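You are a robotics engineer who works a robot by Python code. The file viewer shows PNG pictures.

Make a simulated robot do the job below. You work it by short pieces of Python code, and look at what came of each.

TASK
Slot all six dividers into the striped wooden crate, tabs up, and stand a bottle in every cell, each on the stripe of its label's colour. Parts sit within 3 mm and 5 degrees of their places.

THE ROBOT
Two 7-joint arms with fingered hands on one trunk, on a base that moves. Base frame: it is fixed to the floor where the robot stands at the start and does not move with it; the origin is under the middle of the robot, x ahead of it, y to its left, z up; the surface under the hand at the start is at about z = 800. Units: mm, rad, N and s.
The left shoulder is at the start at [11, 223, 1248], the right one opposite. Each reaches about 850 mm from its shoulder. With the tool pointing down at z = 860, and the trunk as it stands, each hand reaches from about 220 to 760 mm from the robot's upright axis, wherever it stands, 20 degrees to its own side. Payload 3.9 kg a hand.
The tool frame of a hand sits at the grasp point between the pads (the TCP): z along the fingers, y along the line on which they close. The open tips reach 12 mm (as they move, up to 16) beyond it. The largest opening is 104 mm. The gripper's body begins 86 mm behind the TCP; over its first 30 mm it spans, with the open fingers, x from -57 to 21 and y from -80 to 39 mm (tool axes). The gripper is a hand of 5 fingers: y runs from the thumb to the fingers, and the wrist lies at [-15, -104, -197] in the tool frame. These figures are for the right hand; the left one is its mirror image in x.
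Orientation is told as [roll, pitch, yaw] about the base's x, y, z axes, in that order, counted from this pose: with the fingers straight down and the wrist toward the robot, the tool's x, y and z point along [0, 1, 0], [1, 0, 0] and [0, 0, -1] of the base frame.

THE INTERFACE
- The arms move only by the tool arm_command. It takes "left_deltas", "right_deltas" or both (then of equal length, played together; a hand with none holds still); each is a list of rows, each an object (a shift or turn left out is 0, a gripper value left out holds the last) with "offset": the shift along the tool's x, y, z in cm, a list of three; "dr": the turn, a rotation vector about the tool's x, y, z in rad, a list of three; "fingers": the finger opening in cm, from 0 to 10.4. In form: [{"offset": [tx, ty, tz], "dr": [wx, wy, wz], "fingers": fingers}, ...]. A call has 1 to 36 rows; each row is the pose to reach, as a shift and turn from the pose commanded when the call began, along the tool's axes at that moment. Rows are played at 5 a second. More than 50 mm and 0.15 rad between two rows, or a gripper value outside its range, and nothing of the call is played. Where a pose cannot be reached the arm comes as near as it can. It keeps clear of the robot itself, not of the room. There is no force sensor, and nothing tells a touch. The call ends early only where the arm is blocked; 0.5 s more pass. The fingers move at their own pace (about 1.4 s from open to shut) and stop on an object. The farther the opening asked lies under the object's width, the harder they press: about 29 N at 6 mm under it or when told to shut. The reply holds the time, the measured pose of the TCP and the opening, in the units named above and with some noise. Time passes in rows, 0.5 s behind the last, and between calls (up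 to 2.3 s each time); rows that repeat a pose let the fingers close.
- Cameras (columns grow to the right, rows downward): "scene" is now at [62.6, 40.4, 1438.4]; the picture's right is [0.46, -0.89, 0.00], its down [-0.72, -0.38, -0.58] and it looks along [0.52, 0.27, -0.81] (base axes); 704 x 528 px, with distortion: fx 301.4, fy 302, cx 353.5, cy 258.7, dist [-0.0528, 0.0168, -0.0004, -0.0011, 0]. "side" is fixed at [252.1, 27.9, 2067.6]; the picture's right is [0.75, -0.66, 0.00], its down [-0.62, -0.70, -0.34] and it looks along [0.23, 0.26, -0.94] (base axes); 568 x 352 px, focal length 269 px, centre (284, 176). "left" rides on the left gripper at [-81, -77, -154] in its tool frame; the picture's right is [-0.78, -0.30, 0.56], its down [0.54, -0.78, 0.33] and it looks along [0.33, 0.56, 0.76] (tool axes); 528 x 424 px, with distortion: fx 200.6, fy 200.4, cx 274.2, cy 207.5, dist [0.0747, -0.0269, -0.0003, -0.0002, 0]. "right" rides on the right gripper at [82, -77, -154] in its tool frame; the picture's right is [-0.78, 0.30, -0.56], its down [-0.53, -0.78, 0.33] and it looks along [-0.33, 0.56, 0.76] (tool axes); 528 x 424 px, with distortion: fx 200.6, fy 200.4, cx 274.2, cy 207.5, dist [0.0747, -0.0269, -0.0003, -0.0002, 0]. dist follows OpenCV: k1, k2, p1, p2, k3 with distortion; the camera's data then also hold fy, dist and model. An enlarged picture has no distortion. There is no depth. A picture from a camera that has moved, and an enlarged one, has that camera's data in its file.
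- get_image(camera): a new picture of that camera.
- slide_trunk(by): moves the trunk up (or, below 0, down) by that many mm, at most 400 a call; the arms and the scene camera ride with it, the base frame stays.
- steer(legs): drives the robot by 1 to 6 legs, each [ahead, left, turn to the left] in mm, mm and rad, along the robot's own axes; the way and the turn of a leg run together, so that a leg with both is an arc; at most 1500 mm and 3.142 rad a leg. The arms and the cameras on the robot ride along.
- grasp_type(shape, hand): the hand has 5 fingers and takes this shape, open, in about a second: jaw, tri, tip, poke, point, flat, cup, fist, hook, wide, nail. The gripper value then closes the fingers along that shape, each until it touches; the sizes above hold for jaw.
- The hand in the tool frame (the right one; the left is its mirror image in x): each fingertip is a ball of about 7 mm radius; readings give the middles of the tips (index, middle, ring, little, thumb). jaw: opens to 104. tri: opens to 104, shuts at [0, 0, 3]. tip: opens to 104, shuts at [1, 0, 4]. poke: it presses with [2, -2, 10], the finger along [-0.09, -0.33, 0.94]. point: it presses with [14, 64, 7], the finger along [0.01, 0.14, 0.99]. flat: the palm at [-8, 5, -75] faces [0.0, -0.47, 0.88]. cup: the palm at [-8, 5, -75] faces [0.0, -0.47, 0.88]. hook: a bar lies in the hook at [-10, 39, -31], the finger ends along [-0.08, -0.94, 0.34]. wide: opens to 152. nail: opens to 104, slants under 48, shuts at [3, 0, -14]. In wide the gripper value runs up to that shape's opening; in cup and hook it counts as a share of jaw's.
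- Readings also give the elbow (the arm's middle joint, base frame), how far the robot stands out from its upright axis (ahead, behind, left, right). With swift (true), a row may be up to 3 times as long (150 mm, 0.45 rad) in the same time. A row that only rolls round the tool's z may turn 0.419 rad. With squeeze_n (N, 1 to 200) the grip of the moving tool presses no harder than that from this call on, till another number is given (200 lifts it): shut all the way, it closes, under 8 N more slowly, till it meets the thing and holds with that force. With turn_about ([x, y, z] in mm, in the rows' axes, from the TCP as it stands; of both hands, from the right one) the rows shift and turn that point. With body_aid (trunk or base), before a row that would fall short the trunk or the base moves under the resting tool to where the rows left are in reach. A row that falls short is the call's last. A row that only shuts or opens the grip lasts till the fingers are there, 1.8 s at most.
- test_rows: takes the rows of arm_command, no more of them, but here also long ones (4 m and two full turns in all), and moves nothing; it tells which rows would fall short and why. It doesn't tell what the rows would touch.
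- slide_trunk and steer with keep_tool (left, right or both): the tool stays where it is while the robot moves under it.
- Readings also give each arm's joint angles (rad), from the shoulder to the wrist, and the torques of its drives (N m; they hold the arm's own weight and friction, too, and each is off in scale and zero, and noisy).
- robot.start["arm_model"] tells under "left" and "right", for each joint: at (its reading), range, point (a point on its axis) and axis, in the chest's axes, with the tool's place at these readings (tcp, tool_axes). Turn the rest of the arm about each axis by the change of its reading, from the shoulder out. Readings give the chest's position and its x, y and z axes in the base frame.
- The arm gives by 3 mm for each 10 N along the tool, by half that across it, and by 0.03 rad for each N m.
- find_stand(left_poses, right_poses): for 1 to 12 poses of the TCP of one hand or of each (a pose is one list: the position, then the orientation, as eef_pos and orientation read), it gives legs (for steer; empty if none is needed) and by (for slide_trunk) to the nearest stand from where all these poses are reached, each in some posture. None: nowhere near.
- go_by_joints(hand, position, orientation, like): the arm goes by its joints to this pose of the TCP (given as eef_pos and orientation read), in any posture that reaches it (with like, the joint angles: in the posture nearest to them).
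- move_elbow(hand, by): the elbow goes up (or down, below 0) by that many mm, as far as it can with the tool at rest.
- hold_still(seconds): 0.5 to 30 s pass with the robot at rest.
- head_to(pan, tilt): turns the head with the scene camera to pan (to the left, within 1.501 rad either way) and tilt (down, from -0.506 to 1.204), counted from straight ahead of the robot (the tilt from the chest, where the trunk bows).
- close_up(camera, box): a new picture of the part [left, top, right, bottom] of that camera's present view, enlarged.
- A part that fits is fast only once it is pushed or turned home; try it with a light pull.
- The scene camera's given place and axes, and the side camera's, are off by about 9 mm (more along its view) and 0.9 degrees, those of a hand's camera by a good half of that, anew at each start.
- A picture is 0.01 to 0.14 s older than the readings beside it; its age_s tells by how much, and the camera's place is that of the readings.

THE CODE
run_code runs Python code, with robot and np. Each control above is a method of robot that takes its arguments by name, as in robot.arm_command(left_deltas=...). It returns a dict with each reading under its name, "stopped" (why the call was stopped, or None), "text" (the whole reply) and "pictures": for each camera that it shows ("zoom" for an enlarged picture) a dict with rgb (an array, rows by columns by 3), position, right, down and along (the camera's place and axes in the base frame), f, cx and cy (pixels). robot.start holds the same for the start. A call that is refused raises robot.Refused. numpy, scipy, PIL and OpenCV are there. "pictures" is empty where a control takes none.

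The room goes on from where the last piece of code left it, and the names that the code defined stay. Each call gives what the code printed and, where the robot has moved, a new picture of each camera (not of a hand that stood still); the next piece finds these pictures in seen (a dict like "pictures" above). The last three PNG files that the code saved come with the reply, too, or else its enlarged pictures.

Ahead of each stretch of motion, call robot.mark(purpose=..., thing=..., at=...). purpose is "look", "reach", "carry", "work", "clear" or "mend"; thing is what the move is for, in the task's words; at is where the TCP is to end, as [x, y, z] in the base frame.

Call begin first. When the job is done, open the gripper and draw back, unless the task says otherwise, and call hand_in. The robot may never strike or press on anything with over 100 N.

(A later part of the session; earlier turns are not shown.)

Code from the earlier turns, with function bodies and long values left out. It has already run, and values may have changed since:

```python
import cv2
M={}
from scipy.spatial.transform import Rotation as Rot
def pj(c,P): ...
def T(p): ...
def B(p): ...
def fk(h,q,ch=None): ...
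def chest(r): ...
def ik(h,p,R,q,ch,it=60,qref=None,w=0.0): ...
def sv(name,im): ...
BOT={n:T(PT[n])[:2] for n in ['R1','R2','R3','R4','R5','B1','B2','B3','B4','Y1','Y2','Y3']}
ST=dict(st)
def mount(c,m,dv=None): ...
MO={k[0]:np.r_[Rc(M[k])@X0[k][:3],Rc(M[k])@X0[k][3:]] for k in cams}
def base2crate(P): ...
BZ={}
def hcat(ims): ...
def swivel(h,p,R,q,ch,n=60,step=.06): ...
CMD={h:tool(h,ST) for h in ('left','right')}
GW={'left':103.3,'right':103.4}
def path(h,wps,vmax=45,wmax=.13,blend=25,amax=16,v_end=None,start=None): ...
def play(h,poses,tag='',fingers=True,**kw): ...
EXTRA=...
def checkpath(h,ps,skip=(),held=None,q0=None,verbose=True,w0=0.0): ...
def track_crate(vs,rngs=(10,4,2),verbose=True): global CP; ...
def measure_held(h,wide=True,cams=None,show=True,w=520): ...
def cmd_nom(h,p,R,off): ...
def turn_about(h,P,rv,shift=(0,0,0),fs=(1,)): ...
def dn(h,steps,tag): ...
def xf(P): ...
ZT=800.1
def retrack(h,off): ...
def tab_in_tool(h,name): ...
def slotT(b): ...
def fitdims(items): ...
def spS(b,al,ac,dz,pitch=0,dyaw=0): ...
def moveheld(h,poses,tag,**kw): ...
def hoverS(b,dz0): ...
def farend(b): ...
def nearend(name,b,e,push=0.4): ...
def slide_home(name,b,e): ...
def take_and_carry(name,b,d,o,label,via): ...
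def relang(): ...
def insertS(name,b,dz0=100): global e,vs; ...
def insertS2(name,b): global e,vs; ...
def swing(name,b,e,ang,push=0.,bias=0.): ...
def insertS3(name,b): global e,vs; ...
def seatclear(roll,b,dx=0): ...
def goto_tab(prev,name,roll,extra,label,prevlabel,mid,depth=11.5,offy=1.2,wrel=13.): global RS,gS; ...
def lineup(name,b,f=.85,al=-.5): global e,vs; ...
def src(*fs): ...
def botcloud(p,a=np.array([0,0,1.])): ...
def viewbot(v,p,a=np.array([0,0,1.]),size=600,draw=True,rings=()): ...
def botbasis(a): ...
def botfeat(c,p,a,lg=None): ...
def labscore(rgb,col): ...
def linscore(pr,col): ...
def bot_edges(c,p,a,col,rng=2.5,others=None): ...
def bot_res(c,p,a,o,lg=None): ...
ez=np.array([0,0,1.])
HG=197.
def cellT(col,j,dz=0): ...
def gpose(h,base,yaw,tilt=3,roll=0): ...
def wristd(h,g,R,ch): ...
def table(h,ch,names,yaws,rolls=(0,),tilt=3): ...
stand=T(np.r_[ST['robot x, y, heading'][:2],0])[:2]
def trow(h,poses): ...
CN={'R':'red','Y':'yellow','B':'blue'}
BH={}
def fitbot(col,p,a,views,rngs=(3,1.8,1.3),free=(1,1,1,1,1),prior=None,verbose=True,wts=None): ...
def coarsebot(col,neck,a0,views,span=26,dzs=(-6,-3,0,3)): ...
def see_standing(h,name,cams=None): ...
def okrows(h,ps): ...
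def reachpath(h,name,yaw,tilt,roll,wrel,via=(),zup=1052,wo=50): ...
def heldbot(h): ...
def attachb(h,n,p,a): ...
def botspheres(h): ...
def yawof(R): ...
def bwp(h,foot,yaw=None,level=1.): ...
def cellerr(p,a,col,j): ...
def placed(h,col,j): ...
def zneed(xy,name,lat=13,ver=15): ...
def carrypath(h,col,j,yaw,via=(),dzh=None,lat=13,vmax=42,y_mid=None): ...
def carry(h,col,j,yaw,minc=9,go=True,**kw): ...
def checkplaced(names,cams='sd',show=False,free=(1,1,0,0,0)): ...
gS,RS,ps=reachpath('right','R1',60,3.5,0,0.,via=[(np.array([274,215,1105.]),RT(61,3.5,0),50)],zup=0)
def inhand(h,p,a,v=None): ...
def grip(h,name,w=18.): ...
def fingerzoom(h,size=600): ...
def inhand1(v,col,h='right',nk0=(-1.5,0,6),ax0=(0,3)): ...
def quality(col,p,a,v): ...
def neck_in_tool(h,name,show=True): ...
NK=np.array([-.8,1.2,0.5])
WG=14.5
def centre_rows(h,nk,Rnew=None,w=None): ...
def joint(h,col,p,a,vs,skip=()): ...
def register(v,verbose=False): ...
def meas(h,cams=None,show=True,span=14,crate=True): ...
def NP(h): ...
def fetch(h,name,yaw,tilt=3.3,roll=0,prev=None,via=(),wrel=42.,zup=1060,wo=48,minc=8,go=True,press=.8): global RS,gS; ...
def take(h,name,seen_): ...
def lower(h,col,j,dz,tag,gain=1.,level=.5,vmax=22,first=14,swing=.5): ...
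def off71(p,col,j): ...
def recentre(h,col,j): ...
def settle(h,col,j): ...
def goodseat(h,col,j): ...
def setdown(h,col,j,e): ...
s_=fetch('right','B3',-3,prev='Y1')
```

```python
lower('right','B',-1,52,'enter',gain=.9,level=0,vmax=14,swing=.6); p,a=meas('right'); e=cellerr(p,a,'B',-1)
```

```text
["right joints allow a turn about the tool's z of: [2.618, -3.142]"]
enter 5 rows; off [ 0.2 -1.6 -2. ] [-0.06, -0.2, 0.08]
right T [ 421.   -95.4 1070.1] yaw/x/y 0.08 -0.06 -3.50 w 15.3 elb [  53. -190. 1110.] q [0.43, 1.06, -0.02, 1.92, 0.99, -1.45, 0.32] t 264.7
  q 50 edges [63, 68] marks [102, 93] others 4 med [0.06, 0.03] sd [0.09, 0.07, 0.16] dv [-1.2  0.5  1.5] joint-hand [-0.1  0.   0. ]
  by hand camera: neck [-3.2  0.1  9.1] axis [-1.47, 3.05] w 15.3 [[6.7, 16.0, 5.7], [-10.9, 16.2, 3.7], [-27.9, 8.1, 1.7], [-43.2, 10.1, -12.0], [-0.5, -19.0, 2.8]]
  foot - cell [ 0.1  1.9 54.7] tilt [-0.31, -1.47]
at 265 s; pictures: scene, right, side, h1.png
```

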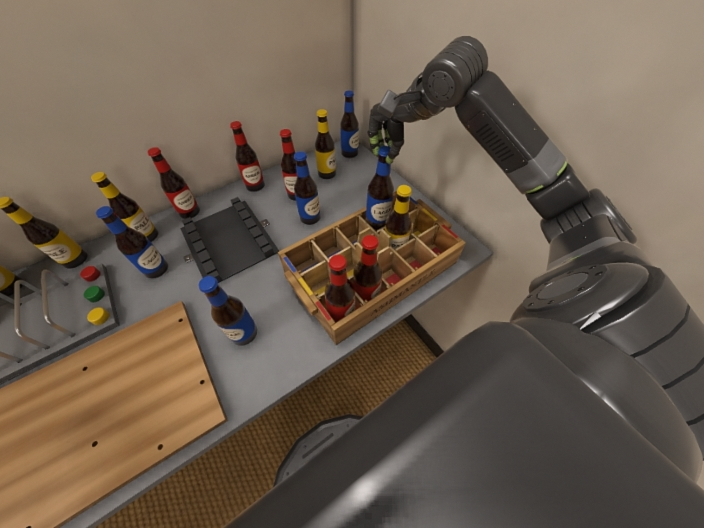

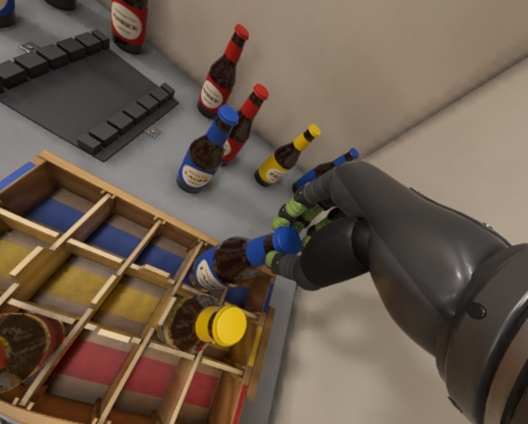

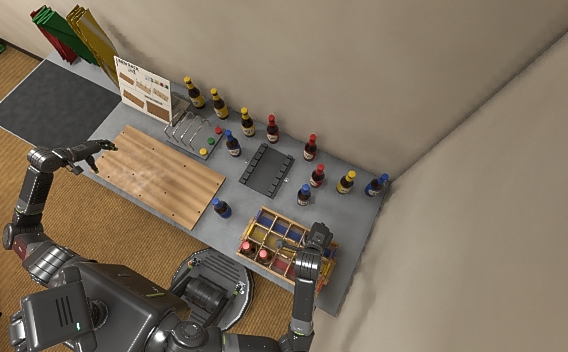

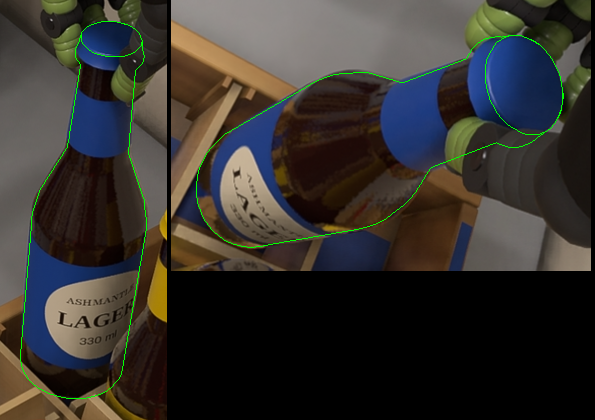

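```python
lower('right','B',-1,5,'down',gain=.9,level=.6,vmax=16,swing=.2); p,a=meas('right',show=False); e=cellerr(p,a,'B',-1)
if e[2]>1.5 and meas.q>16: settle('right','B',-1)
print(goodseat('right','B',-1))
```

```text
["right joints allow a turn about the tool's z of: [1.047, -3.316]"]
down 5 rows; off [-1.2 -0.5 -0.8] [0.19, -0.0, -0.11]
right T [ 420.3  -92.6 1021.5] yaw/x/y -0.11 -0.51 -3.15 w 16.7 elb [  39. -183. 1092.] q [0.3, 1.03, -0.02, 1.93, 0.91, -1.35, 0.32] t 266.1
  q 38 edges [49, 48] marks [88, 91] others 4 med [0.07, 0.04] sd [0.16, 0.11, 0.22] dv [0.  1.2 0.2] joint-hand [-0.1  0.1 -0.2]
  by hand camera: neck [-2.9  0.   8.7] axis [-1.58, 3.16] w 16.7 [[6.3, 14.9, 3.5], [-10.9, 16.2, 3.7], [-27.9, 8.1, 1.7], [-43.2, 10.1, -12.0], [-0.5, -18.1, 3.4]]
  foot - cell [-2.7  3.5  5.5] tilt [0.17, -0.98]
["right joints allow a turn about the tool's z of: [2.618, -3.142]"]
set 4 rows; off [-1.3 -0.7 -0. ] [0.19, -0.0, -0.11]
right T [ 422.3  -94.6 1015.8] yaw/x/y -0.11 -0.51 -3.15 w 17.0 elb [  41. -184. 1090.] q [0.3, 1.02, -0.04, 1.91, 0.91, -1.34, 0.31] t 267.5
  q 38 edges [49, 48] marks [87, 91] others 4 med [0.05, 0.03] sd [0.15, 0.11, 0.21] dv [-0.6 -0.2  0.7] joint-hand [-0.   0.1 -0.1]
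  by hand camera: neck [-2.9 -0.6  8.8] axis [-1.74, 2.9] w 17.0 [[6.3, 14.6, 4.2], [-10.9, 16.2, 3.7], [-27.9, 8.1, 1.7], [-43.2, 10.1, -12.0], [0.2, -18.8, 3.1]]
  foot - cell [1.2 2.8 0.9] tilt [-0.09, -1.16]
  off the middle 3.1 NOT ok
False
at 267 s; pictures: scene, right, side, h1.png
```

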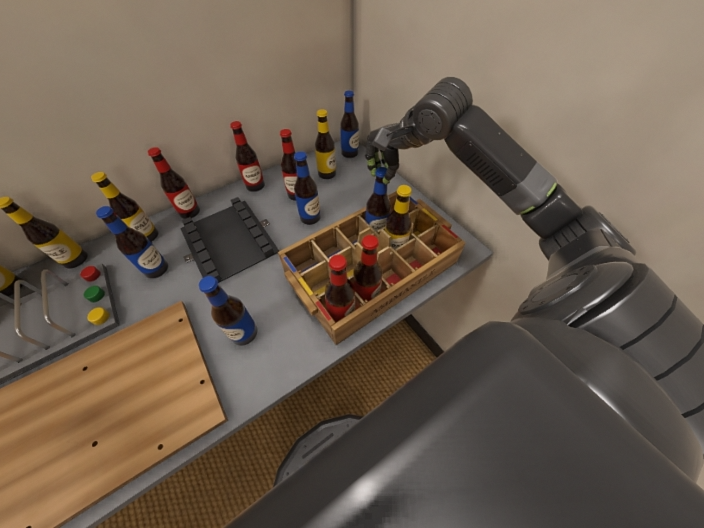

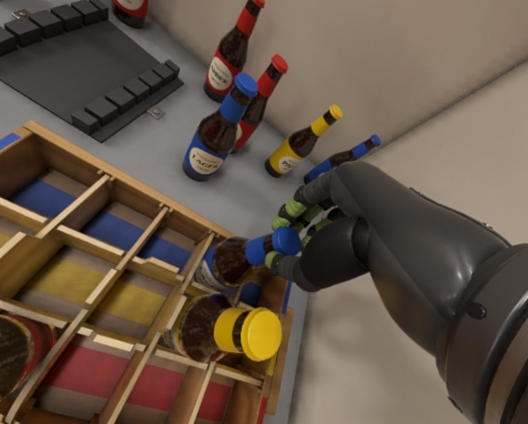

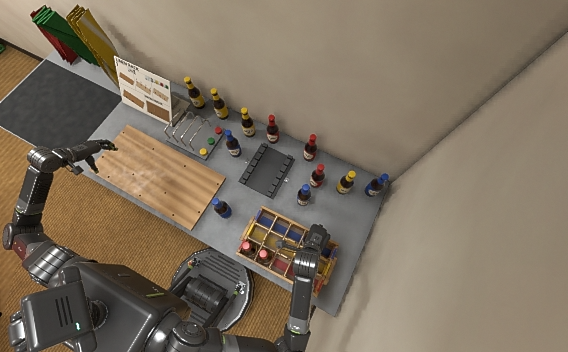

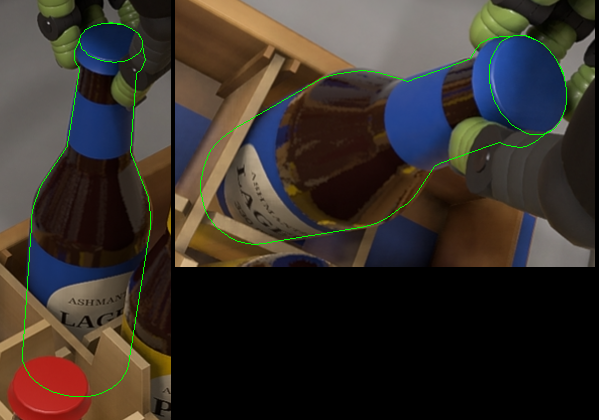

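```python
def hop(h,col,j,k=1.,sw=0.):
    p,a=heldbot(h); e=T(p)-cellT(col,j); ex=(e[:2]+T(a)[:2]*HG*sw)*k
    dn(h,[(0,0,2.),(-.4*ex[0],-.4*ex[1],3.6),(-.9*ex[0],-.9*ex[1],3.6),(-ex[0],-ex[1],2.6),(-ex[0],-ex[1],.8),(-ex[0],-ex[1],-max(e[2],0)*.6)],'hop'); p,a=meas(h); cellerr(p,a,col,j); return goodseat(h,col,j)
print(hop('right','B',-1))
```

```text
["right joints allow a turn about the tool's z of: [2.618, -3.142]"]
hop 6 rows; off [-1.9 -0.8  1.5] [0.02, -0.12, 0.05]
right T [ 420.5  -97.4 1016.8] yaw/x/y 0.05 -0.69 -3.27 w 16.6 elb [  37. -184. 1092.] q [0.29, 1.02, -0.02, 1.91, 0.91, -1.33, 0.3] t 269.2
  q 41 edges [52, 48] marks [85, 91] others 4 med [0.05, 0.04] sd [0.13, 0.1, 0.2] dv [-0.7  0.7  0.5] joint-hand [ 0.   0.1 -0.1]
  by hand camera: neck [-2.9  0.1  8.6] axis [-2.22, 2.9] w 16.6 [[7.0, 13.8, 4.6], [-10.9, 16.2, 3.7], [-27.9, 8.1, 1.7], [-43.2, 10.1, -12.0], [0.5, -17.6, 3.1]]
  foot - cell [0.8 0.8 0.9] tilt [-0.18, -1.58]
  off the middle 1.4 ok
True
at 269 s; pictures: scene, right, side, h1.png
```

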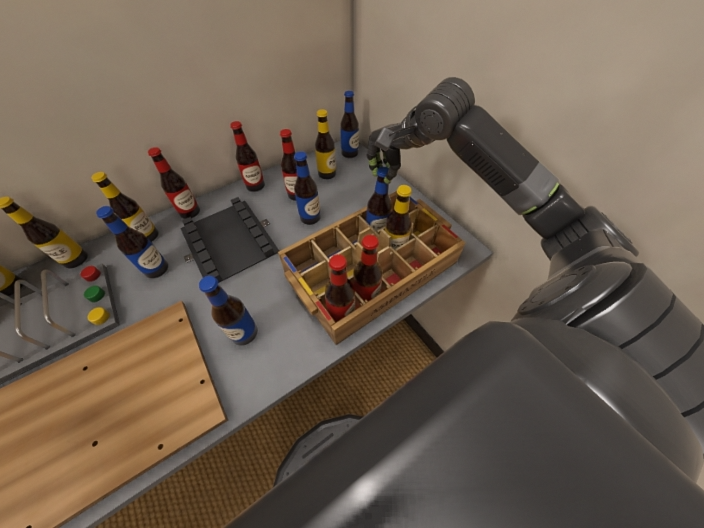

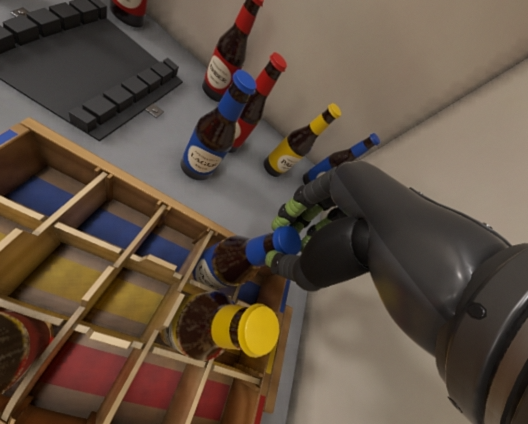

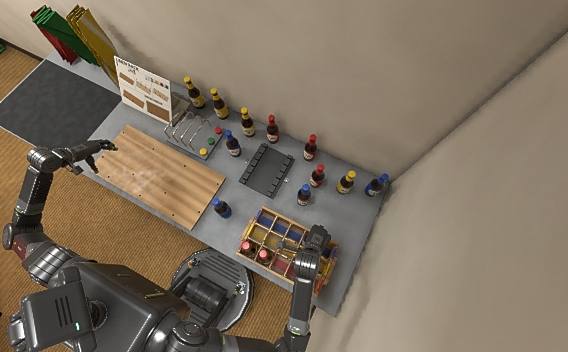

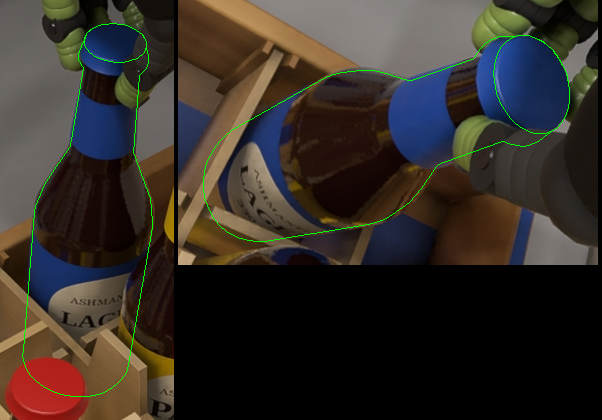

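```python
def relrows(h,wrel,press=.5):
    pc_,R_=CMD[h]; p,a=heldbot(h); rv=np.cross(a,ez); ang=np.linalg.norm(rv); rows=[]
    if ang>np.radians(.45):
        dR=Rot.from_rotvec(rv*.85).as_matrix(); pc_=p+dR@(pc_-p)-[0,0,press+27*ang*.85]; R_=dR@R_; rows=[(pc_,R_,GW[h])]
    elif T(p)[2]>810.4: pc_=pc_-[0,0,T(p)[2]-810.]; rows=[(pc_,R_,GW[h])]
    return rows+[(pc_,R_,wrel)]
def fetch(h,name,yaw,tilt=3.3,roll=0,prev=None,via=(),wrel=42.,zup=1060,wo=48,minc=8,go=True):
    global gS,RS
    c0=CMD[h]; rel=relrows(h,wrel) if prev else []
    if prev: CMD[h]=rel[-1][:2]
    p0=CMD[h][0]; gS,RS,ps=reachpath(h,name,yaw,tilt,roll,wrel if prev else GW[h],via,zup if prev else 0,wo); CMD[h]=c0
    q,best,e_=checkpath(h,ps,()); ok=okrows(h,rel+ps)
    oth=min(v[0] for k,v in best.items() if k not in (name,prev)); own=min(v[0] for k,v in best.items() if k in (name,prev))
    if not(ok and e_<1 and oth>minc and own>1.5) or not go: print('not moved',ok,e_,oth,own); return None
    if prev:
        robot.mark(purpose='clear',thing=CN[prev[0]]+'-label bottle',at=B(np.r_[T(p0)[:2],zup]).round().tolist()); play(h,rel,'release'); BH.pop(h,None)
    robot.mark(purpose='reach',thing=CN[name[0]]+'-label bottle',at=B(gS).round().tolist())
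    play(h,ps,'to'+name); return neck_in_tool(h,name)
def setdown(h,col,j,e):
    if e is None: return 'not carried'
    if np.abs(e[:2]).max()>9 or meas.q<30 or meas.nk[2]>11: return 'hover'
    lower(h,col,j,52,'enter',gain=.9,swing=.3); p,a=meas(h); e=cellerr(p,a,col,j); setdown.e=e
    if not(np.abs(e[:2]).max()<6.2 and abs(e[2]-52)<3.8 and meas.q>22): return 'enter'
    lower(h,col,j,-.8,'set',gain=.85,swing=.25); p,a=meas(h); e=cellerr(p,a,col,j); setdown.e=e
    if goodseat(h,col,j): return 'done'
    return 'done' if meas.q>16 and e[2]<3 and hop(h,col,j,.9) else 'set'
WG=13.; NK=np.array([-.6,1.5,0.5])
s_=fetch('right','B2',-3,prev='B3')
if s_:
    checkplaced(['Y1','B3'])
    if take('right','B2',s_):
        e=carry('right','B',0,0); print(setdown('right','B',0,e))
```

```text
10 rows; ik err 0.0 limit margins [1.51, 0.95, 2.06, 0.58, 1.95, 0.5, 2.65] end elbow [ 202.  -68. 1082.] [('B3', 5.6, 't3', [423.0, -92.0, 1030.0]), ('B2', 6.9, 'i3', [592.0, 16.0, 1011.0]), ('Y1', 21.7, 't3', [423.0, -92.0, 1030.0]), ('R2', 45.6, 'm2', [592.0, 16.0, 998.0])]
["right joints allow a turn about the tool's z of: [1.047, -3.316]"]
release 2 rows; off [-1.1 -2.5 -0.2] [0.1, -0.21, 0.04]
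right T [ 421.8  -94.3 1014. ] yaw/x/y 0.04 -1.95 -3.21 w 39.8 elb [  40. -179. 1091.] q [0.3, 1.02, -0.05, 1.92, 0.88, -1.34, 0.32] t 271.6
["right joints allow a turn about the tool's z of: [1.745, -1.222]"]
toB2 10 rows; off [ 0.6 -2.6  1.5] [-0.18, -0.07, 0.1]
right T [592.6  13.1 999. ] yaw/x/y -2.90 -0.17 -3.38 w 47.1 elb [ 201.  -71. 1081.] q [0.89, 0.55, -0.49, 1.35, 0.56, -1.31, 0.34] t 274.8
  neck in tool [1.2 1.3 0.5] foot [594.2  14.9 799.7] tilt [-0.04, 0.04] [('r137', 70, 0.03)] q 63
crate [350.1 -25. ] 0.37 moved [ 0.  -0.1] [(61, np.float64(0.09)), (100, np.float64(0.2))]
   Y1 ('Y', -1) off [-1.5 -0.7  0.3] tilt 0.0 [('s138', 43, 0.11), ('d138', 18, 0.25)]
   B3 ('B', -1) off [0.4 0.8 0.3] tilt 0.0 [('s138', 38, 0.08), ('d138', 31, 0.77)]
["right joints allow a turn about the tool's z of: [1.745, -1.222]"]
centre 1 rows; off [ 0.3 -1.   0.6] [-0.18, -0.07, 0.1]
right T [592.2  16.3 998.1] yaw/x/y -2.90 -0.17 -3.38 w 47.1 elb [ 200.  -67. 1084.] q [0.89, 0.55, -0.49, 1.35, 0.56, -1.32, 0.34] t 275.3
  neck in tool [-1.6  2.   1. ] foot [594.2  14.8 799.5] tilt [-0.07, -0.0] [('r139', 70, 0.03)] q 63
["right joints allow a turn about the tool's z of: [1.745, -1.222]"]
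close 1 rows; off [ 0.3 -0.6  0.2] [-0.18, -0.07, 0.15]
right T [592.2  16.7 997.7] yaw/x/y -2.85 -0.17 -3.38 w 20.0 elb [ 200.  -67. 1084.] q [0.89, 0.55, -0.49, 1.35, 0.56, -1.31, 0.34] t 276.6
  neck in tool [-1.3  3.8  0.2] foot [595.   15.9 800.1] tilt [0.25, -0.19] [('r140', 68, 0.03)] q 62
   20.0 [[6.5, 18.9, 3.6], [-11.6, 18.5, 3.4], [-27.9, 13.0, -0.6], [-42.6, 15.2, -12.1], [0.2, -14.9, 2.1]]
foot heights [(0, 854), (164, 957), (176, 957)] hover 935
10 rows; ik err 0.0 limit margins [1.91, 0.95, 2.07, 0.48, 1.94, 0.16, 2.54] end elbow [ 130. -157. 1107.] [('held-B3', 14.9, '', [420.0, -22.0, 1134.0]), ('held-A', 26.0, '', [420.0, -22.0, 1134.0]), ('held-crate', 29.5, '', [511.0, -1.0, 1107.0]), ('held-S2', 41.7, '', [502.0, -3.0, 1113.0])]
4 rows; ik err 0.0 limit margins [1.52, 1.27, 2.4, 0.45, 1.96, 0.22, 2.54] end elbow [  89. -158. 1073.] [('B3', 8.4, 'l3', [420.0, -22.0, 1008.0]), ('Y1', 56.3, 't2', [420.0, -22.0, 1008.0]), ('A', 85.3, 't3', [420.0, -22.0, 1008.0]), ('S2', 92.6, 't3', [420.0, -22.0, 1008.0])]
["right joints allow a turn about the tool's z of: [2.618, -3.316]"]
carryB2 10 rows; off [ 1.5 -4.  -0. ] [0.17, 0.26, -0.13]
right T [ 421.2  -26.3 1133.6] yaw/x/y -0.13 0.17 -3.04 w 17.9 elb [ 113. -176. 1134.] q [0.79, 1.0, -0.27, 2.02, 0.99, -1.68, 0.52] t 279.7
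[[6.2, 18.0, 3.3], [-11.6, 18.5, 3.4], [-27.9, 13.0, -0.6], [-42.6, 15.2, -12.1], [0.2, -14.9, 2.1]]
  q 57 edges [65, 69] marks [132, 93] others 4 med [0.05, 0.05] sd [0.09, 0.07, 0.17] dv [ 0.  -0.5  0.3] joint-hand [-0.1  0.  -0.2]
  by hand camera: neck [-1.8  3.8  1.6] axis [-0.46, 3.55] w 17.9 [[6.2, 18.0, 3.3], [-11.6, 18.5, 3.4], [-27.9, 13.0, -0.6], [-42.6, 15.2, -12.1], [0.2, -14.9, 2.1]]
  foot - cell [  1.3   0.1 124.5] tilt [0.52, -0.63]
["right joints allow a turn about the tool's z of: [2.269, -3.491]"]
enter 6 rows; off [ 1.2 -1.3 -0.1] [0.11, -0.13, -0.03]
right T [ 418.5  -22.3 1061. ] yaw/x/y -0.03 -0.11 -3.61 w 17.5 elb [  78. -177. 1107.] q [0.55, 1.02, -0.25, 2.07, 0.88, -1.49, 0.55] t 281.5
  q 52 edges [64, 62] marks [109, 91] others 3 med [0.06, 0.03] sd [0.08, 0.07, 0.17] dv [-0.9  1.1  0.5] joint-hand [-0.1  0.  -0.1]
  by hand camera: neck [-1.9  3.1  1.7] axis [-0.54, 3.11] w 17.5 [[6.5, 17.6, 3.2], [-11.6, 18.5, 3.4], [-27.9, 13.0, -0.6], [-42.6, 15.2, -12.1], [0.0, -15.7, 2.9]]
  foot - cell [ 0.7  2.7 52.2] tilt [-0.31, -0.47]
["right joints allow a turn about the tool's z of: [2.269, -3.491]"]
set 5 rows; off [ 0.4 -1.7  0.2] [-0.0, 0.16, -0.17]
right T [ 417.7  -24.1 1008.3] yaw/x/y -0.16 -0.40 -3.21 w 17.8 elb [  58. -179. 1095.] q [0.41, 1.01, -0.26, 2.05, 0.8, -1.37, 0.55] t 282.8
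  q 41 edges [49, 48] marks [96, 93] others 3 med [0.05, 0.05] sd [0.13, 0.1, 0.22] dv [-0.6  0.7 -1.1] joint-hand [-0.   0.  -0.1]
  by hand camera: neck [-1.8  2.8  1.4] axis [-0.19, 2.47] w 17.8 [[6.5, 17.6, 3.2], [-11.6, 18.5, 3.4], [-27.9, 13.0, -0.6], [-42.6, 15.2, -12.1], [0.0, -15.7, 2.9]]
  foot - cell [ 0.9 -2.   0.6] tilt [-0.61, 0.25]
  off the middle 2.3 NOT ok
["right joints allow a turn about the tool's z of: [2.269, -3.491]"]
hop 6 rows; off [ 0.5 -0.8  0.8] [-0.12, 0.1, -0.17]
right T [ 417.1  -21.4 1008.5] yaw/x/y -0.17 -0.51 -3.27 w 18.1 elb [  55. -177. 1093.] q [0.41, 1.01, -0.27, 2.06, 0.79, -1.37, 0.56] t 284.3
  q 40 edges [49, 47] marks [96, 92] others 3 med [0.05, 0.04] sd [0.15, 0.11, 0.22] dv [0.8 0.4 0.5] joint-hand [-0. -0. -0.]
  by hand camera: neck [-1.9  2.9  1.3] axis [-0.36, 2.89] w 18.1 [[5.9, 16.8, 4.4], [-11.6, 18.5, 3.4], [-27.9, 13.0, -0.6], [-42.6, 15.2, -12.1], [0.0, -15.7, 2.9]]
  foot - cell [-0.3  0.7  0.4] tilt [-0.35, 0.14]
  off the middle 0.7 ok
done
at 284 s; pictures: scene, right, side, h1.png
```

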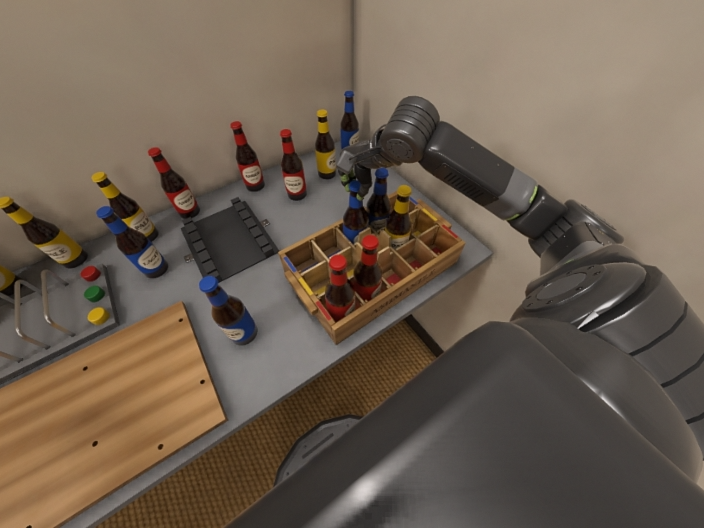

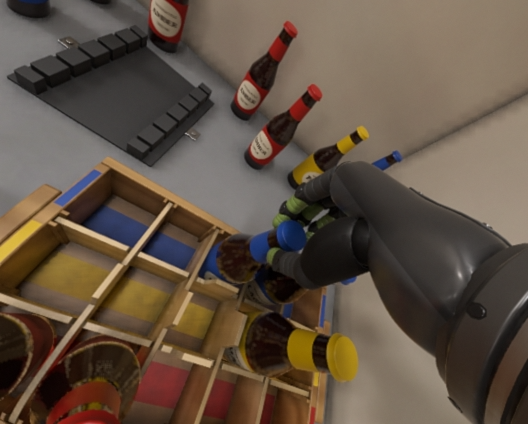

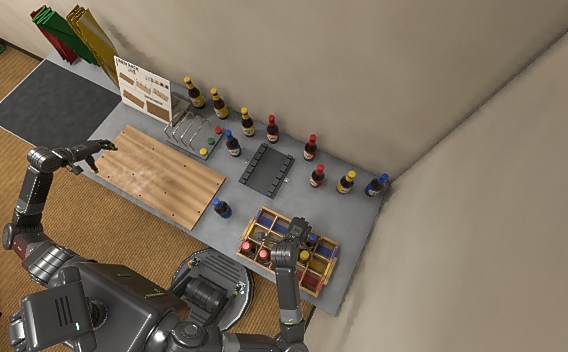

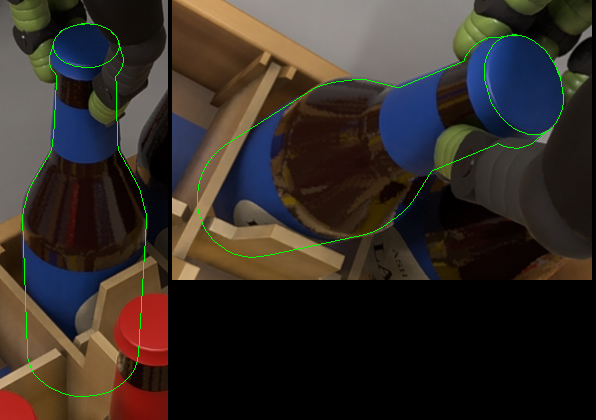

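```python
s_=fetch('right','B1',15,prev='B2')
if s_:
    checkplaced(['B2','B3'])
    if take('right','B1',s_):
        e=carry('right','B',1,0,via=[(418,190)]); print(setdown('right','B',1,e))
```

```text
14 rows; ik err 0.0 limit margins [1.6, 0.65, 1.58, 0.27, 2.01, 0.11, 2.1] end elbow [ 206.   18. 1035.] [('R3', -2.4, 'arm', [370.0, 314.0, 1045.0]), ('B2', 2.2, 'm3', [417.0, -21.0, 1022.0]), ('B1', 6.7, 'i3', [370.0, 318.0, 1010.0]), ('B3', 21.4, 'l3', [417.0, -21.0, 1022.0])]
not moved True 4.163830933536745e-08 -2.4 2.2
at 284 s; pictures: scene, side
```

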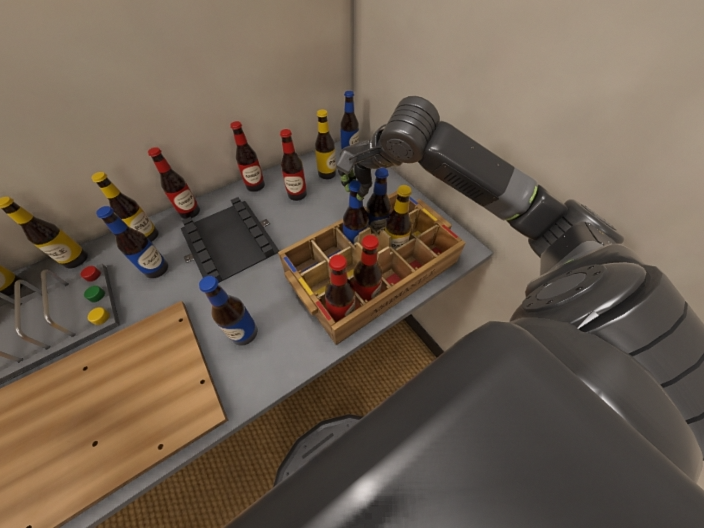

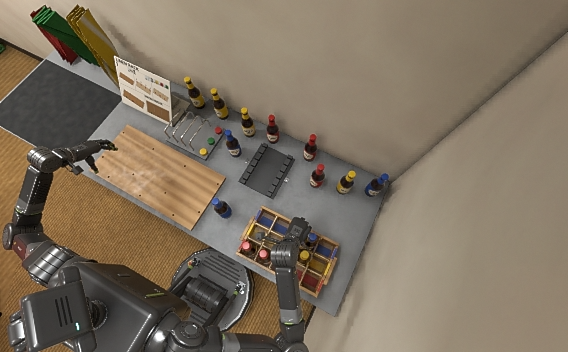

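```python
import copy
def simseq(h,q,ch,steps,cmd0,verbose=True):
    "dry run of fetch+carry steps on the model"
    global ST
    sv_=(dict(ST),dict(CMD),dict(GW),dict(BOT),dict(BZ),dict(BH)); out=[]
    try:
        ST=dict(ST); ST['chest position']=ch[0]; ST['chest axes']=ch[1].T; CMD[h]=cmd0; GW[h]=42.
        for st_ in steps:
            name,yaw,tilt,roll,col,j,yE=st_[:7]; kw=st_[7] if len(st_)>7 else {}
            z=T(CMD[h][0])[2]; g,R,ps=reachpath(h,name,yaw,tilt,roll,42.,kw.get('rvia',()),1060 if z<1050 else 0,kw.get('wo',48))
            q,b1,e1=checkpath(h,ps,(),q0=q,verbose=False); el1=T(fk(h,q,ch)[2][3]); wd=wristd(h,g,R,ch); CMD[h]=(B(g),R); GW[h]=13.; attachb(h,name,B([*BOT[name],ZT]),ez)
            import io,contextlib
            with contextlib.redirect_stdout(io.StringIO()) as f_: ps=carrypath(h,col,j,yE,via=kw.get('via',()),y_mid=kw.get('y_mid'))
            q,b2,e2=checkpath(h,ps,(name,),botspheres(h),q0=q,verbose=False); gE,RE=bwp(h,cellT(col,j),yE)
            q,b3,e3=checkpath(h,[ps[-1],(B(gE),RE,13),(B(gE),RE,40)],(name,),q0=q,verbose=False); el2=T(fk(h,q,ch)[2][3])
            f=lambda b,sk=():[(k,*v[:2]) for k,v in sorted(b.items(),key=lambda kv:kv[1][0]) if k not in sk][:2]
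            if verbose: print(name,col,j,'wd %d ik %.0f %.0f %.0f'%(wd,e1,e2,e3),'elb',el1.round().astype(int),el2.round().astype(int),'q',q.round(1).tolist(),'\n    reach',f(b1,(name,out[-1] if out else '')),'carry',f(b2),'set',f(b3),len(ps),f_.getvalue().strip()[13:])
            BOT[name]=cellT(col,j)[:2]; BZ[name]=810.2; CMD[h]=(B(gE),RE); GW[h]=42.; out.append(name)
        return q,CMD[h],dict(BOT),dict(BZ)
    finally:
        ST=sv_[0]
        for d_,s in zip((CMD,GW,BOT,BZ,BH),sv_[1:]): d_.clear(); d_.update(s)
def elbow_to(h,q,ch,pose,z):
    qs=swivel(h,*pose,q,ch,n=25); return min(qs,key=lambda x:abs(fk(h,x,ch)[2][3][2]-z)+3*np.linalg.norm(x-q))
ch1=chest(ST); up=(CMD['right'][0]+[0,0,52],CMD['right'][1]); q0=ik('right',*up,np.array(ST['right_joint angles']),ch1)[0]; print('elbow now',T(fk('right',q0,ch1)[2][3]))
RES={}
for z in (1200,1270):
    q=elbow_to('right',q0,ch1,up,z); print('---- elbow',T(fk('right',q,ch1)[2][3]),q.round(2))
    RES[z]=simseq('right',q,ch1,[('B1',25,3.3,0,'B',1,0,{'via':[(418,190)]})],up)
```

```text
elbow now [  78.  -180.6 1106.4]
---- elbow [  63.5 -216.7 1203.2] [ 1.   1.3 -0.9  2.1  1.  -1.2  0.8]
B1 B 1 wd 348 ik 0 0 0 elb [ 237  -36 1111] [ 103 -192 1159] q [0.9, 1.1, -1.0, 2.1, 0.8, -1.3, 0.9] 
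    reach [('B2', 26.8, 'm3'), ('B3', 56.9, 'r3')] carry [('held-B2', 14.9, ''), ('held-crate', 32.2, '')] set [('B2', 8.9, 'l3'), ('B3', 76.9, 'l2')] 12 [(0, 855), (91, 898), (135, 913), (266, 957), (278, 957)] hover 935
---- elbow [  61.9 -219.9 1269.4] [ 1.9  1.3 -1.9  2.1  1.1 -1.   0.9]
B1 B 1 wd 348 ik 0 0 0 elb [ 269  -38 1266] [ 118 -198 1263] q [1.7, 1.2, -1.9, 2.1, 0.8, -1.0, 1.2] 
    reach [('B2', 26.8, 'm3'), ('B3', 56.9, 'r3')] carry [('held-B2', 14.9, ''), ('held-crate', 32.2, '')] set [('B2', 8.9, 'l3'), ('B3', 76.9, 'l2')] 12 [(0, 855), (91, 898), (135, 913), (266, 957), (278, 957)] hover 935
at 284 s; pictures: none, as the robot has not moved
```

```python
def runplan(z,SA,SB,stepsA,stepsB):
    q,cmd,bot,bz=RES[z]; keep=(dict(BOT),dict(BZ))
    try:
        BOT.update(bot); BZ.update(bz); cur=stand.copy(); ch=ch1
        for S,steps in ((SA,stepsA),(SB,stepsB)):
            cmd=(cmd[0]+[0,0,52],cmd[1]); q=ik('right',*cmd,q,ch)[0]; d=B(np.r_[np.array(S)-cur,0]); ch=(ch[0]+d,ch[1]); cmd=(cmd[0]+d,cmd[1]); cur=np.array(S,float)
            print('== stand',S,'hand',T(cmd[0]).round(),'elbow',T(fk('right',q,ch)[2][3]).round())
            q,cmd,bot,bz=simseq('right',q,ch,steps,cmd); BOT.update(bot); BZ.update(bz)
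        return dict(BOT),dict(BZ)
    finally:
        BOT.clear(); BOT.update(keep[0]); BZ.clear(); BZ.update(keep[1])
A_=[('Y2',-15,3.3,0,'Y',-2,12,{'via':[(480,-167)]}),('B4',-35,4,0,'B',-2,0,{'via':[(700,-235),(500,-175)]})]
B_=[('R2',-15,3.3,0,'R',-2,0),('R4',-35,4,0,'R',-1,0),('R5',-35,4.5,0,'R',0,85),('Y3',12,4,0,'Y',0,88)]
for z in (1200,1270): print('#########',z); fin=runplan(z,(110,270),(110,450),A_,B_)
```

```text
######### 1200
== stand (110, 270) hand [ 572.   -1. 1059.] elbow [ 266. -239. 1175.]
Y2 Y -2 wd 525 ik 0 0 0 elb [ 327 -192 1154] [ -40 -232 1313] q [1.2, 2.2, -1.6, 2.3, 1.6, -0.5, -0.1] 
    reach [('wallR', 44.3, 'arm'), ('R2', 54.9, 'i3')] carry [('wallR', -0.5, 'arm'), ('held-Y1', 14.9, '')] set [('Y1', 37.4, 'i2'), ('wallR', 47.5, 'arm')] 15 [(0, 855), (257, 924), (374, 956), (386, 956)] hover 934
B4 B -2 wd 615 ik 0 0 0 elb [ 384 -145 1195] [  24 -265 1281] q [1.3, 2.0, -1.5, 2.3, 1.1, -0.6, 0.6] 
    reach [('wallR', -0.8, 'arm'), ('Y1', 41.1, 'i3')] carry [('wallR', -0.7, 'arm'), ('held-Y2', 14.5, '')] set [('Y2', 10.8, 't2'), ('wallR', 14.7, 'arm')] 15 [(0, 855), (90, 879), (299, 935), (365, 953), (377, 953)] hover 931
== stand (110, 450) hand [ 421.   14. 1059.] elbow [  13.  -81. 1287.]
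R2 R -2 wd 515 ik 0 0 0 elb [ 292  -51 1201] [ -84  -11 1155] q [2.0, 2.4, -1.8, 1.8, 1.7, -1.1, -0.6] 
    reach [('B1', 26.9, 't3'), ('B2', 28.7, 't3')] carry [('held-Y2', 14.5, ''), ('held-B3', 19.6, '')] set [('Y2', 10.4, 'm2'), ('Y1', 50.9, 'i2')] 20 [(0, 855), (227, 1039), (451, 1039), (455, 960)] hover 931
R4 R -1 wd 600 ik 0 0 17 elb [ 420   89 1242] [ -64   32 1061] q [2.3, 2.6, -1.8, 2.1, 1.4, -1.4, -0.4] 
    reach [('Y2', 14.8, 'm2'), ('B3', 20.5, 't3')] carry [('held-Y1', 14.9, ''), ('held-R2', 16.2, '')] set [('Y1', 9.1, 'm2'), ('R2', 9.7, 'l3')] 24 [(0, 855), (347, 1039), (570, 1039)] hover 936
R5 R 0 wd 613 ik 0 6 0 elb [ 450  236 1258] [  -6  -63 1160] q [2.1, 2.1, -2.0, 1.9, 2.1, -1.8, -1.6] 
    reach [('Y1', 13.7, 'm2'), ('wallB', 19.2, 'm1')] carry [('held-R3', 14.0, ''), ('held-R4', 15.4, '')] set [('R4', 10.8, 't2'), ('R3', 11.7, 'm2')] 23 [(0, 855), (409, 1039), (544, 1039), (636, 956)] hover 934
Y3 Y 0 wd 592 ik 0 9 0 elb [ 450  223 1271] [  62  -93 1200] q [2.1, 1.9, -2.1, 1.7, 2.1, -1.6, -1.6] 
    reach [('R4', 15.2, 't2'), ('R3', 16.3, 'm2')] carry [('held-B2', 14.6, ''), ('held-R5', 14.8, '')] set [('B2', 8.3, 'l3'), ('Y1', 11.3, 't2')] 23 [(0, 855), (469, 1039), (632, 1039), (640, 954)] hover 932
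######### 1270
== stand (110, 270) hand [ 572.   -1. 1059.] elbow [ 264. -248. 1280.]
Y2 Y -2 wd 525 ik 0 0 0 elb [ 336 -203 1258] [ -57 -205 1137] q [2.1, 2.3, -2.0, 2.3, 1.4, -1.1, -0.2] 
    reach [('wallR', 35.4, 'arm'), ('R2', 54.9, 'i3')] carry [('wallR', -0.8, 'arm'), ('held-Y1', 14.9, '')] set [('Y1', 37.4, 'i2'), ('wallR', 40.8, 'arm')] 15 [(0, 855), (257, 924), (374, 956), (386, 956)] hover 934
B4 B -2 wd 615 ik 0 0 0 elb [ 390 -144 1247] [  12 -242 1136] q [2.3, 2.1, -2.2, 2.3, 1.1, -1.1, 0.3] 
    reach [('wallR', -0.7, 'arm'), ('Y1', 41.1, 'i3')] carry [('wallR', -0.7, 'arm'), ('held-Y2', 14.5, '')] set [('Y2', 10.8, 't2'), ('wallR', 16.5, 'arm')] 15 [(0, 855), (90, 879), (299, 935), (365, 953), (377, 953)] hover 931
== stand (110, 450) hand [ 421.   14. 1059.] elbow [  26.  -71. 1147.]
R2 R -2 wd 515 ik 0 2 0 elb [ 312  -36 1304] [  -2   12 1033] q [2.6, 2.5, -1.8, 1.8, 1.3, -1.7, -0.6] 
    reach [('B1', 26.9, 't3'), ('B2', 28.7, 't3')] carry [('held-Y2', 14.5, ''), ('held-B3', 19.6, '')] set [('Y2', 10.4, 'm2'), ('Y1', 50.9, 'i2')] 20 [(0, 855), (227, 1039), (451, 1039), (455, 960)] hover 931
R4 R -1 wd 600 ik 3 2 20 elb [ 427  107 1279] [ -61   32 1058] q [2.4, 2.6, -1.8, 2.1, 1.4, -1.4, -0.4] 
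    reach [('Y2', 14.8, 'm2'), ('B3', 20.5, 't3')] carry [('held-Y1', 14.9, ''), ('held-R2', 16.2, '')] set [('Y1', 9.1, 'm2'), ('R2', 9.7, 'l3')] 24 [(0, 855), (347, 1039), (570, 1039)] hover 936
R5 R 0 wd 613 ik 0 6 0 elb [ 450  236 1259] [  -6  -63 1160] q [2.1, 2.1, -2.0, 1.9, 2.1, -1.8, -1.6] 
    reach [('Y1', 13.7, 'm2'), ('wallB', 19.2, 'm1')] carry [('held-R3', 14.0, ''), ('held-R4', 15.4, '')] set [('R4', 10.8, 't2'), ('R3', 11.7, 'm2')] 23 [(0, 855), (409, 1039), (544, 1039), (636, 956)] hover 934
Y3 Y 0 wd 592 ik 0 9 0 elb [ 450  223 1271] [  62  -93 1200] q [2.1, 1.9, -2.1, 1.7, 2.1, -1.6, -1.6] 
    reach [('R4', 15.2, 't2'), ('R3', 16.3, 'm2')] carry [('held-B2', 14.6, ''), ('held-R5', 14.8, '')] set [('B2', 8.3, 'l3'), ('Y1', 11.3, 't2')] 23 [(0, 855), (469, 1039), (632, 1039), (640, 954)] hover 932
at 284 s; pictures: none, as the robot has not moved
```

```python
import os,glob
print(os.getcwd()); fs=sorted(glob.glob('*.png'),key=os.path.getmtime); print(len(fs),[f for f in fs if 'zoom' not in f][-40:])
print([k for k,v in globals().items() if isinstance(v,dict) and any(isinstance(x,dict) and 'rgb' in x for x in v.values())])
print([(k,M[k]['rgb'].shape) for k in M if not k[1:].isdigit()][:60])
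print(ST['stands out'],T(np.array(ST['chest position'])),T(np.array(ST['left_elbow'])),EXTRA)
sv('h1',hcat([robot.get_image(camera='left')['pictures']['left']['rgb'],robot.close_up(camera='side',box=[60,200,300,352])['pictures']['zoom']['rgb']]))
```

```text
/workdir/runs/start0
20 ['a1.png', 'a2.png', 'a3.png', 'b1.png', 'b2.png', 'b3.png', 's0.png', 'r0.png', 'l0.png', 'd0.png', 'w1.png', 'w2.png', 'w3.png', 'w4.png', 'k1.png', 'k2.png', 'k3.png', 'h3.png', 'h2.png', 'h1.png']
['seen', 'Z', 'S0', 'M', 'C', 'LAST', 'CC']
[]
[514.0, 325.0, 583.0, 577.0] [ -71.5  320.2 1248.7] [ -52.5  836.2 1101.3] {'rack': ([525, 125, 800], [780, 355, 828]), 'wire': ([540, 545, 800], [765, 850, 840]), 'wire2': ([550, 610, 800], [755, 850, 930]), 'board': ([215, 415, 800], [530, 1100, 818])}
at 284 s; pictures: h1.png
```

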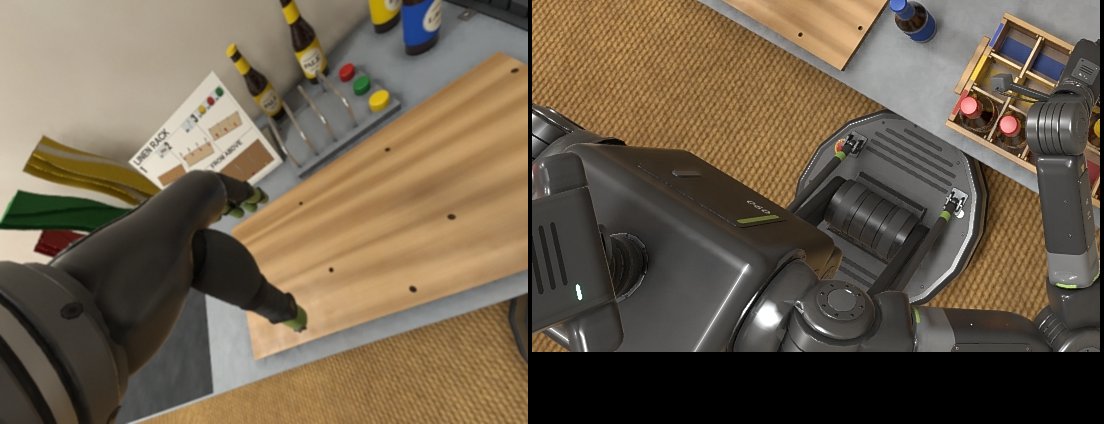

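```python
z=robot.close_up(camera='side',box=[110,250,230,352])['pictures']['zoom']; cz=mount(z,MO['d']); im=z['rgb'].copy(); print(im.shape)
for zz,col in ((800,(255,0,0)),(950,(0,255,0)),(1100,(0,255,255))):
    for du in (0,60,120):
        P=B(np.array([[stand[0]+du,stand[1]+dv,zz] for dv in np.linspace(-140,140,15)]))
        for x in pj(cz,P): cv2.circle(im,tuple(x.round().astype(int)),1 if du!=60 else 2,col,-1)
sv('h1',cv2.resize(im,None,fx=1.8,fy=1.8))
from PIL import Image
sv('h2',hcat([np.array(Image.open(f).convert('RGB')) for f in ('r0.png','l0.png','d0.png')]))
```

```text
(352, 568, 3)
at 284 s; pictures: h1.png
```

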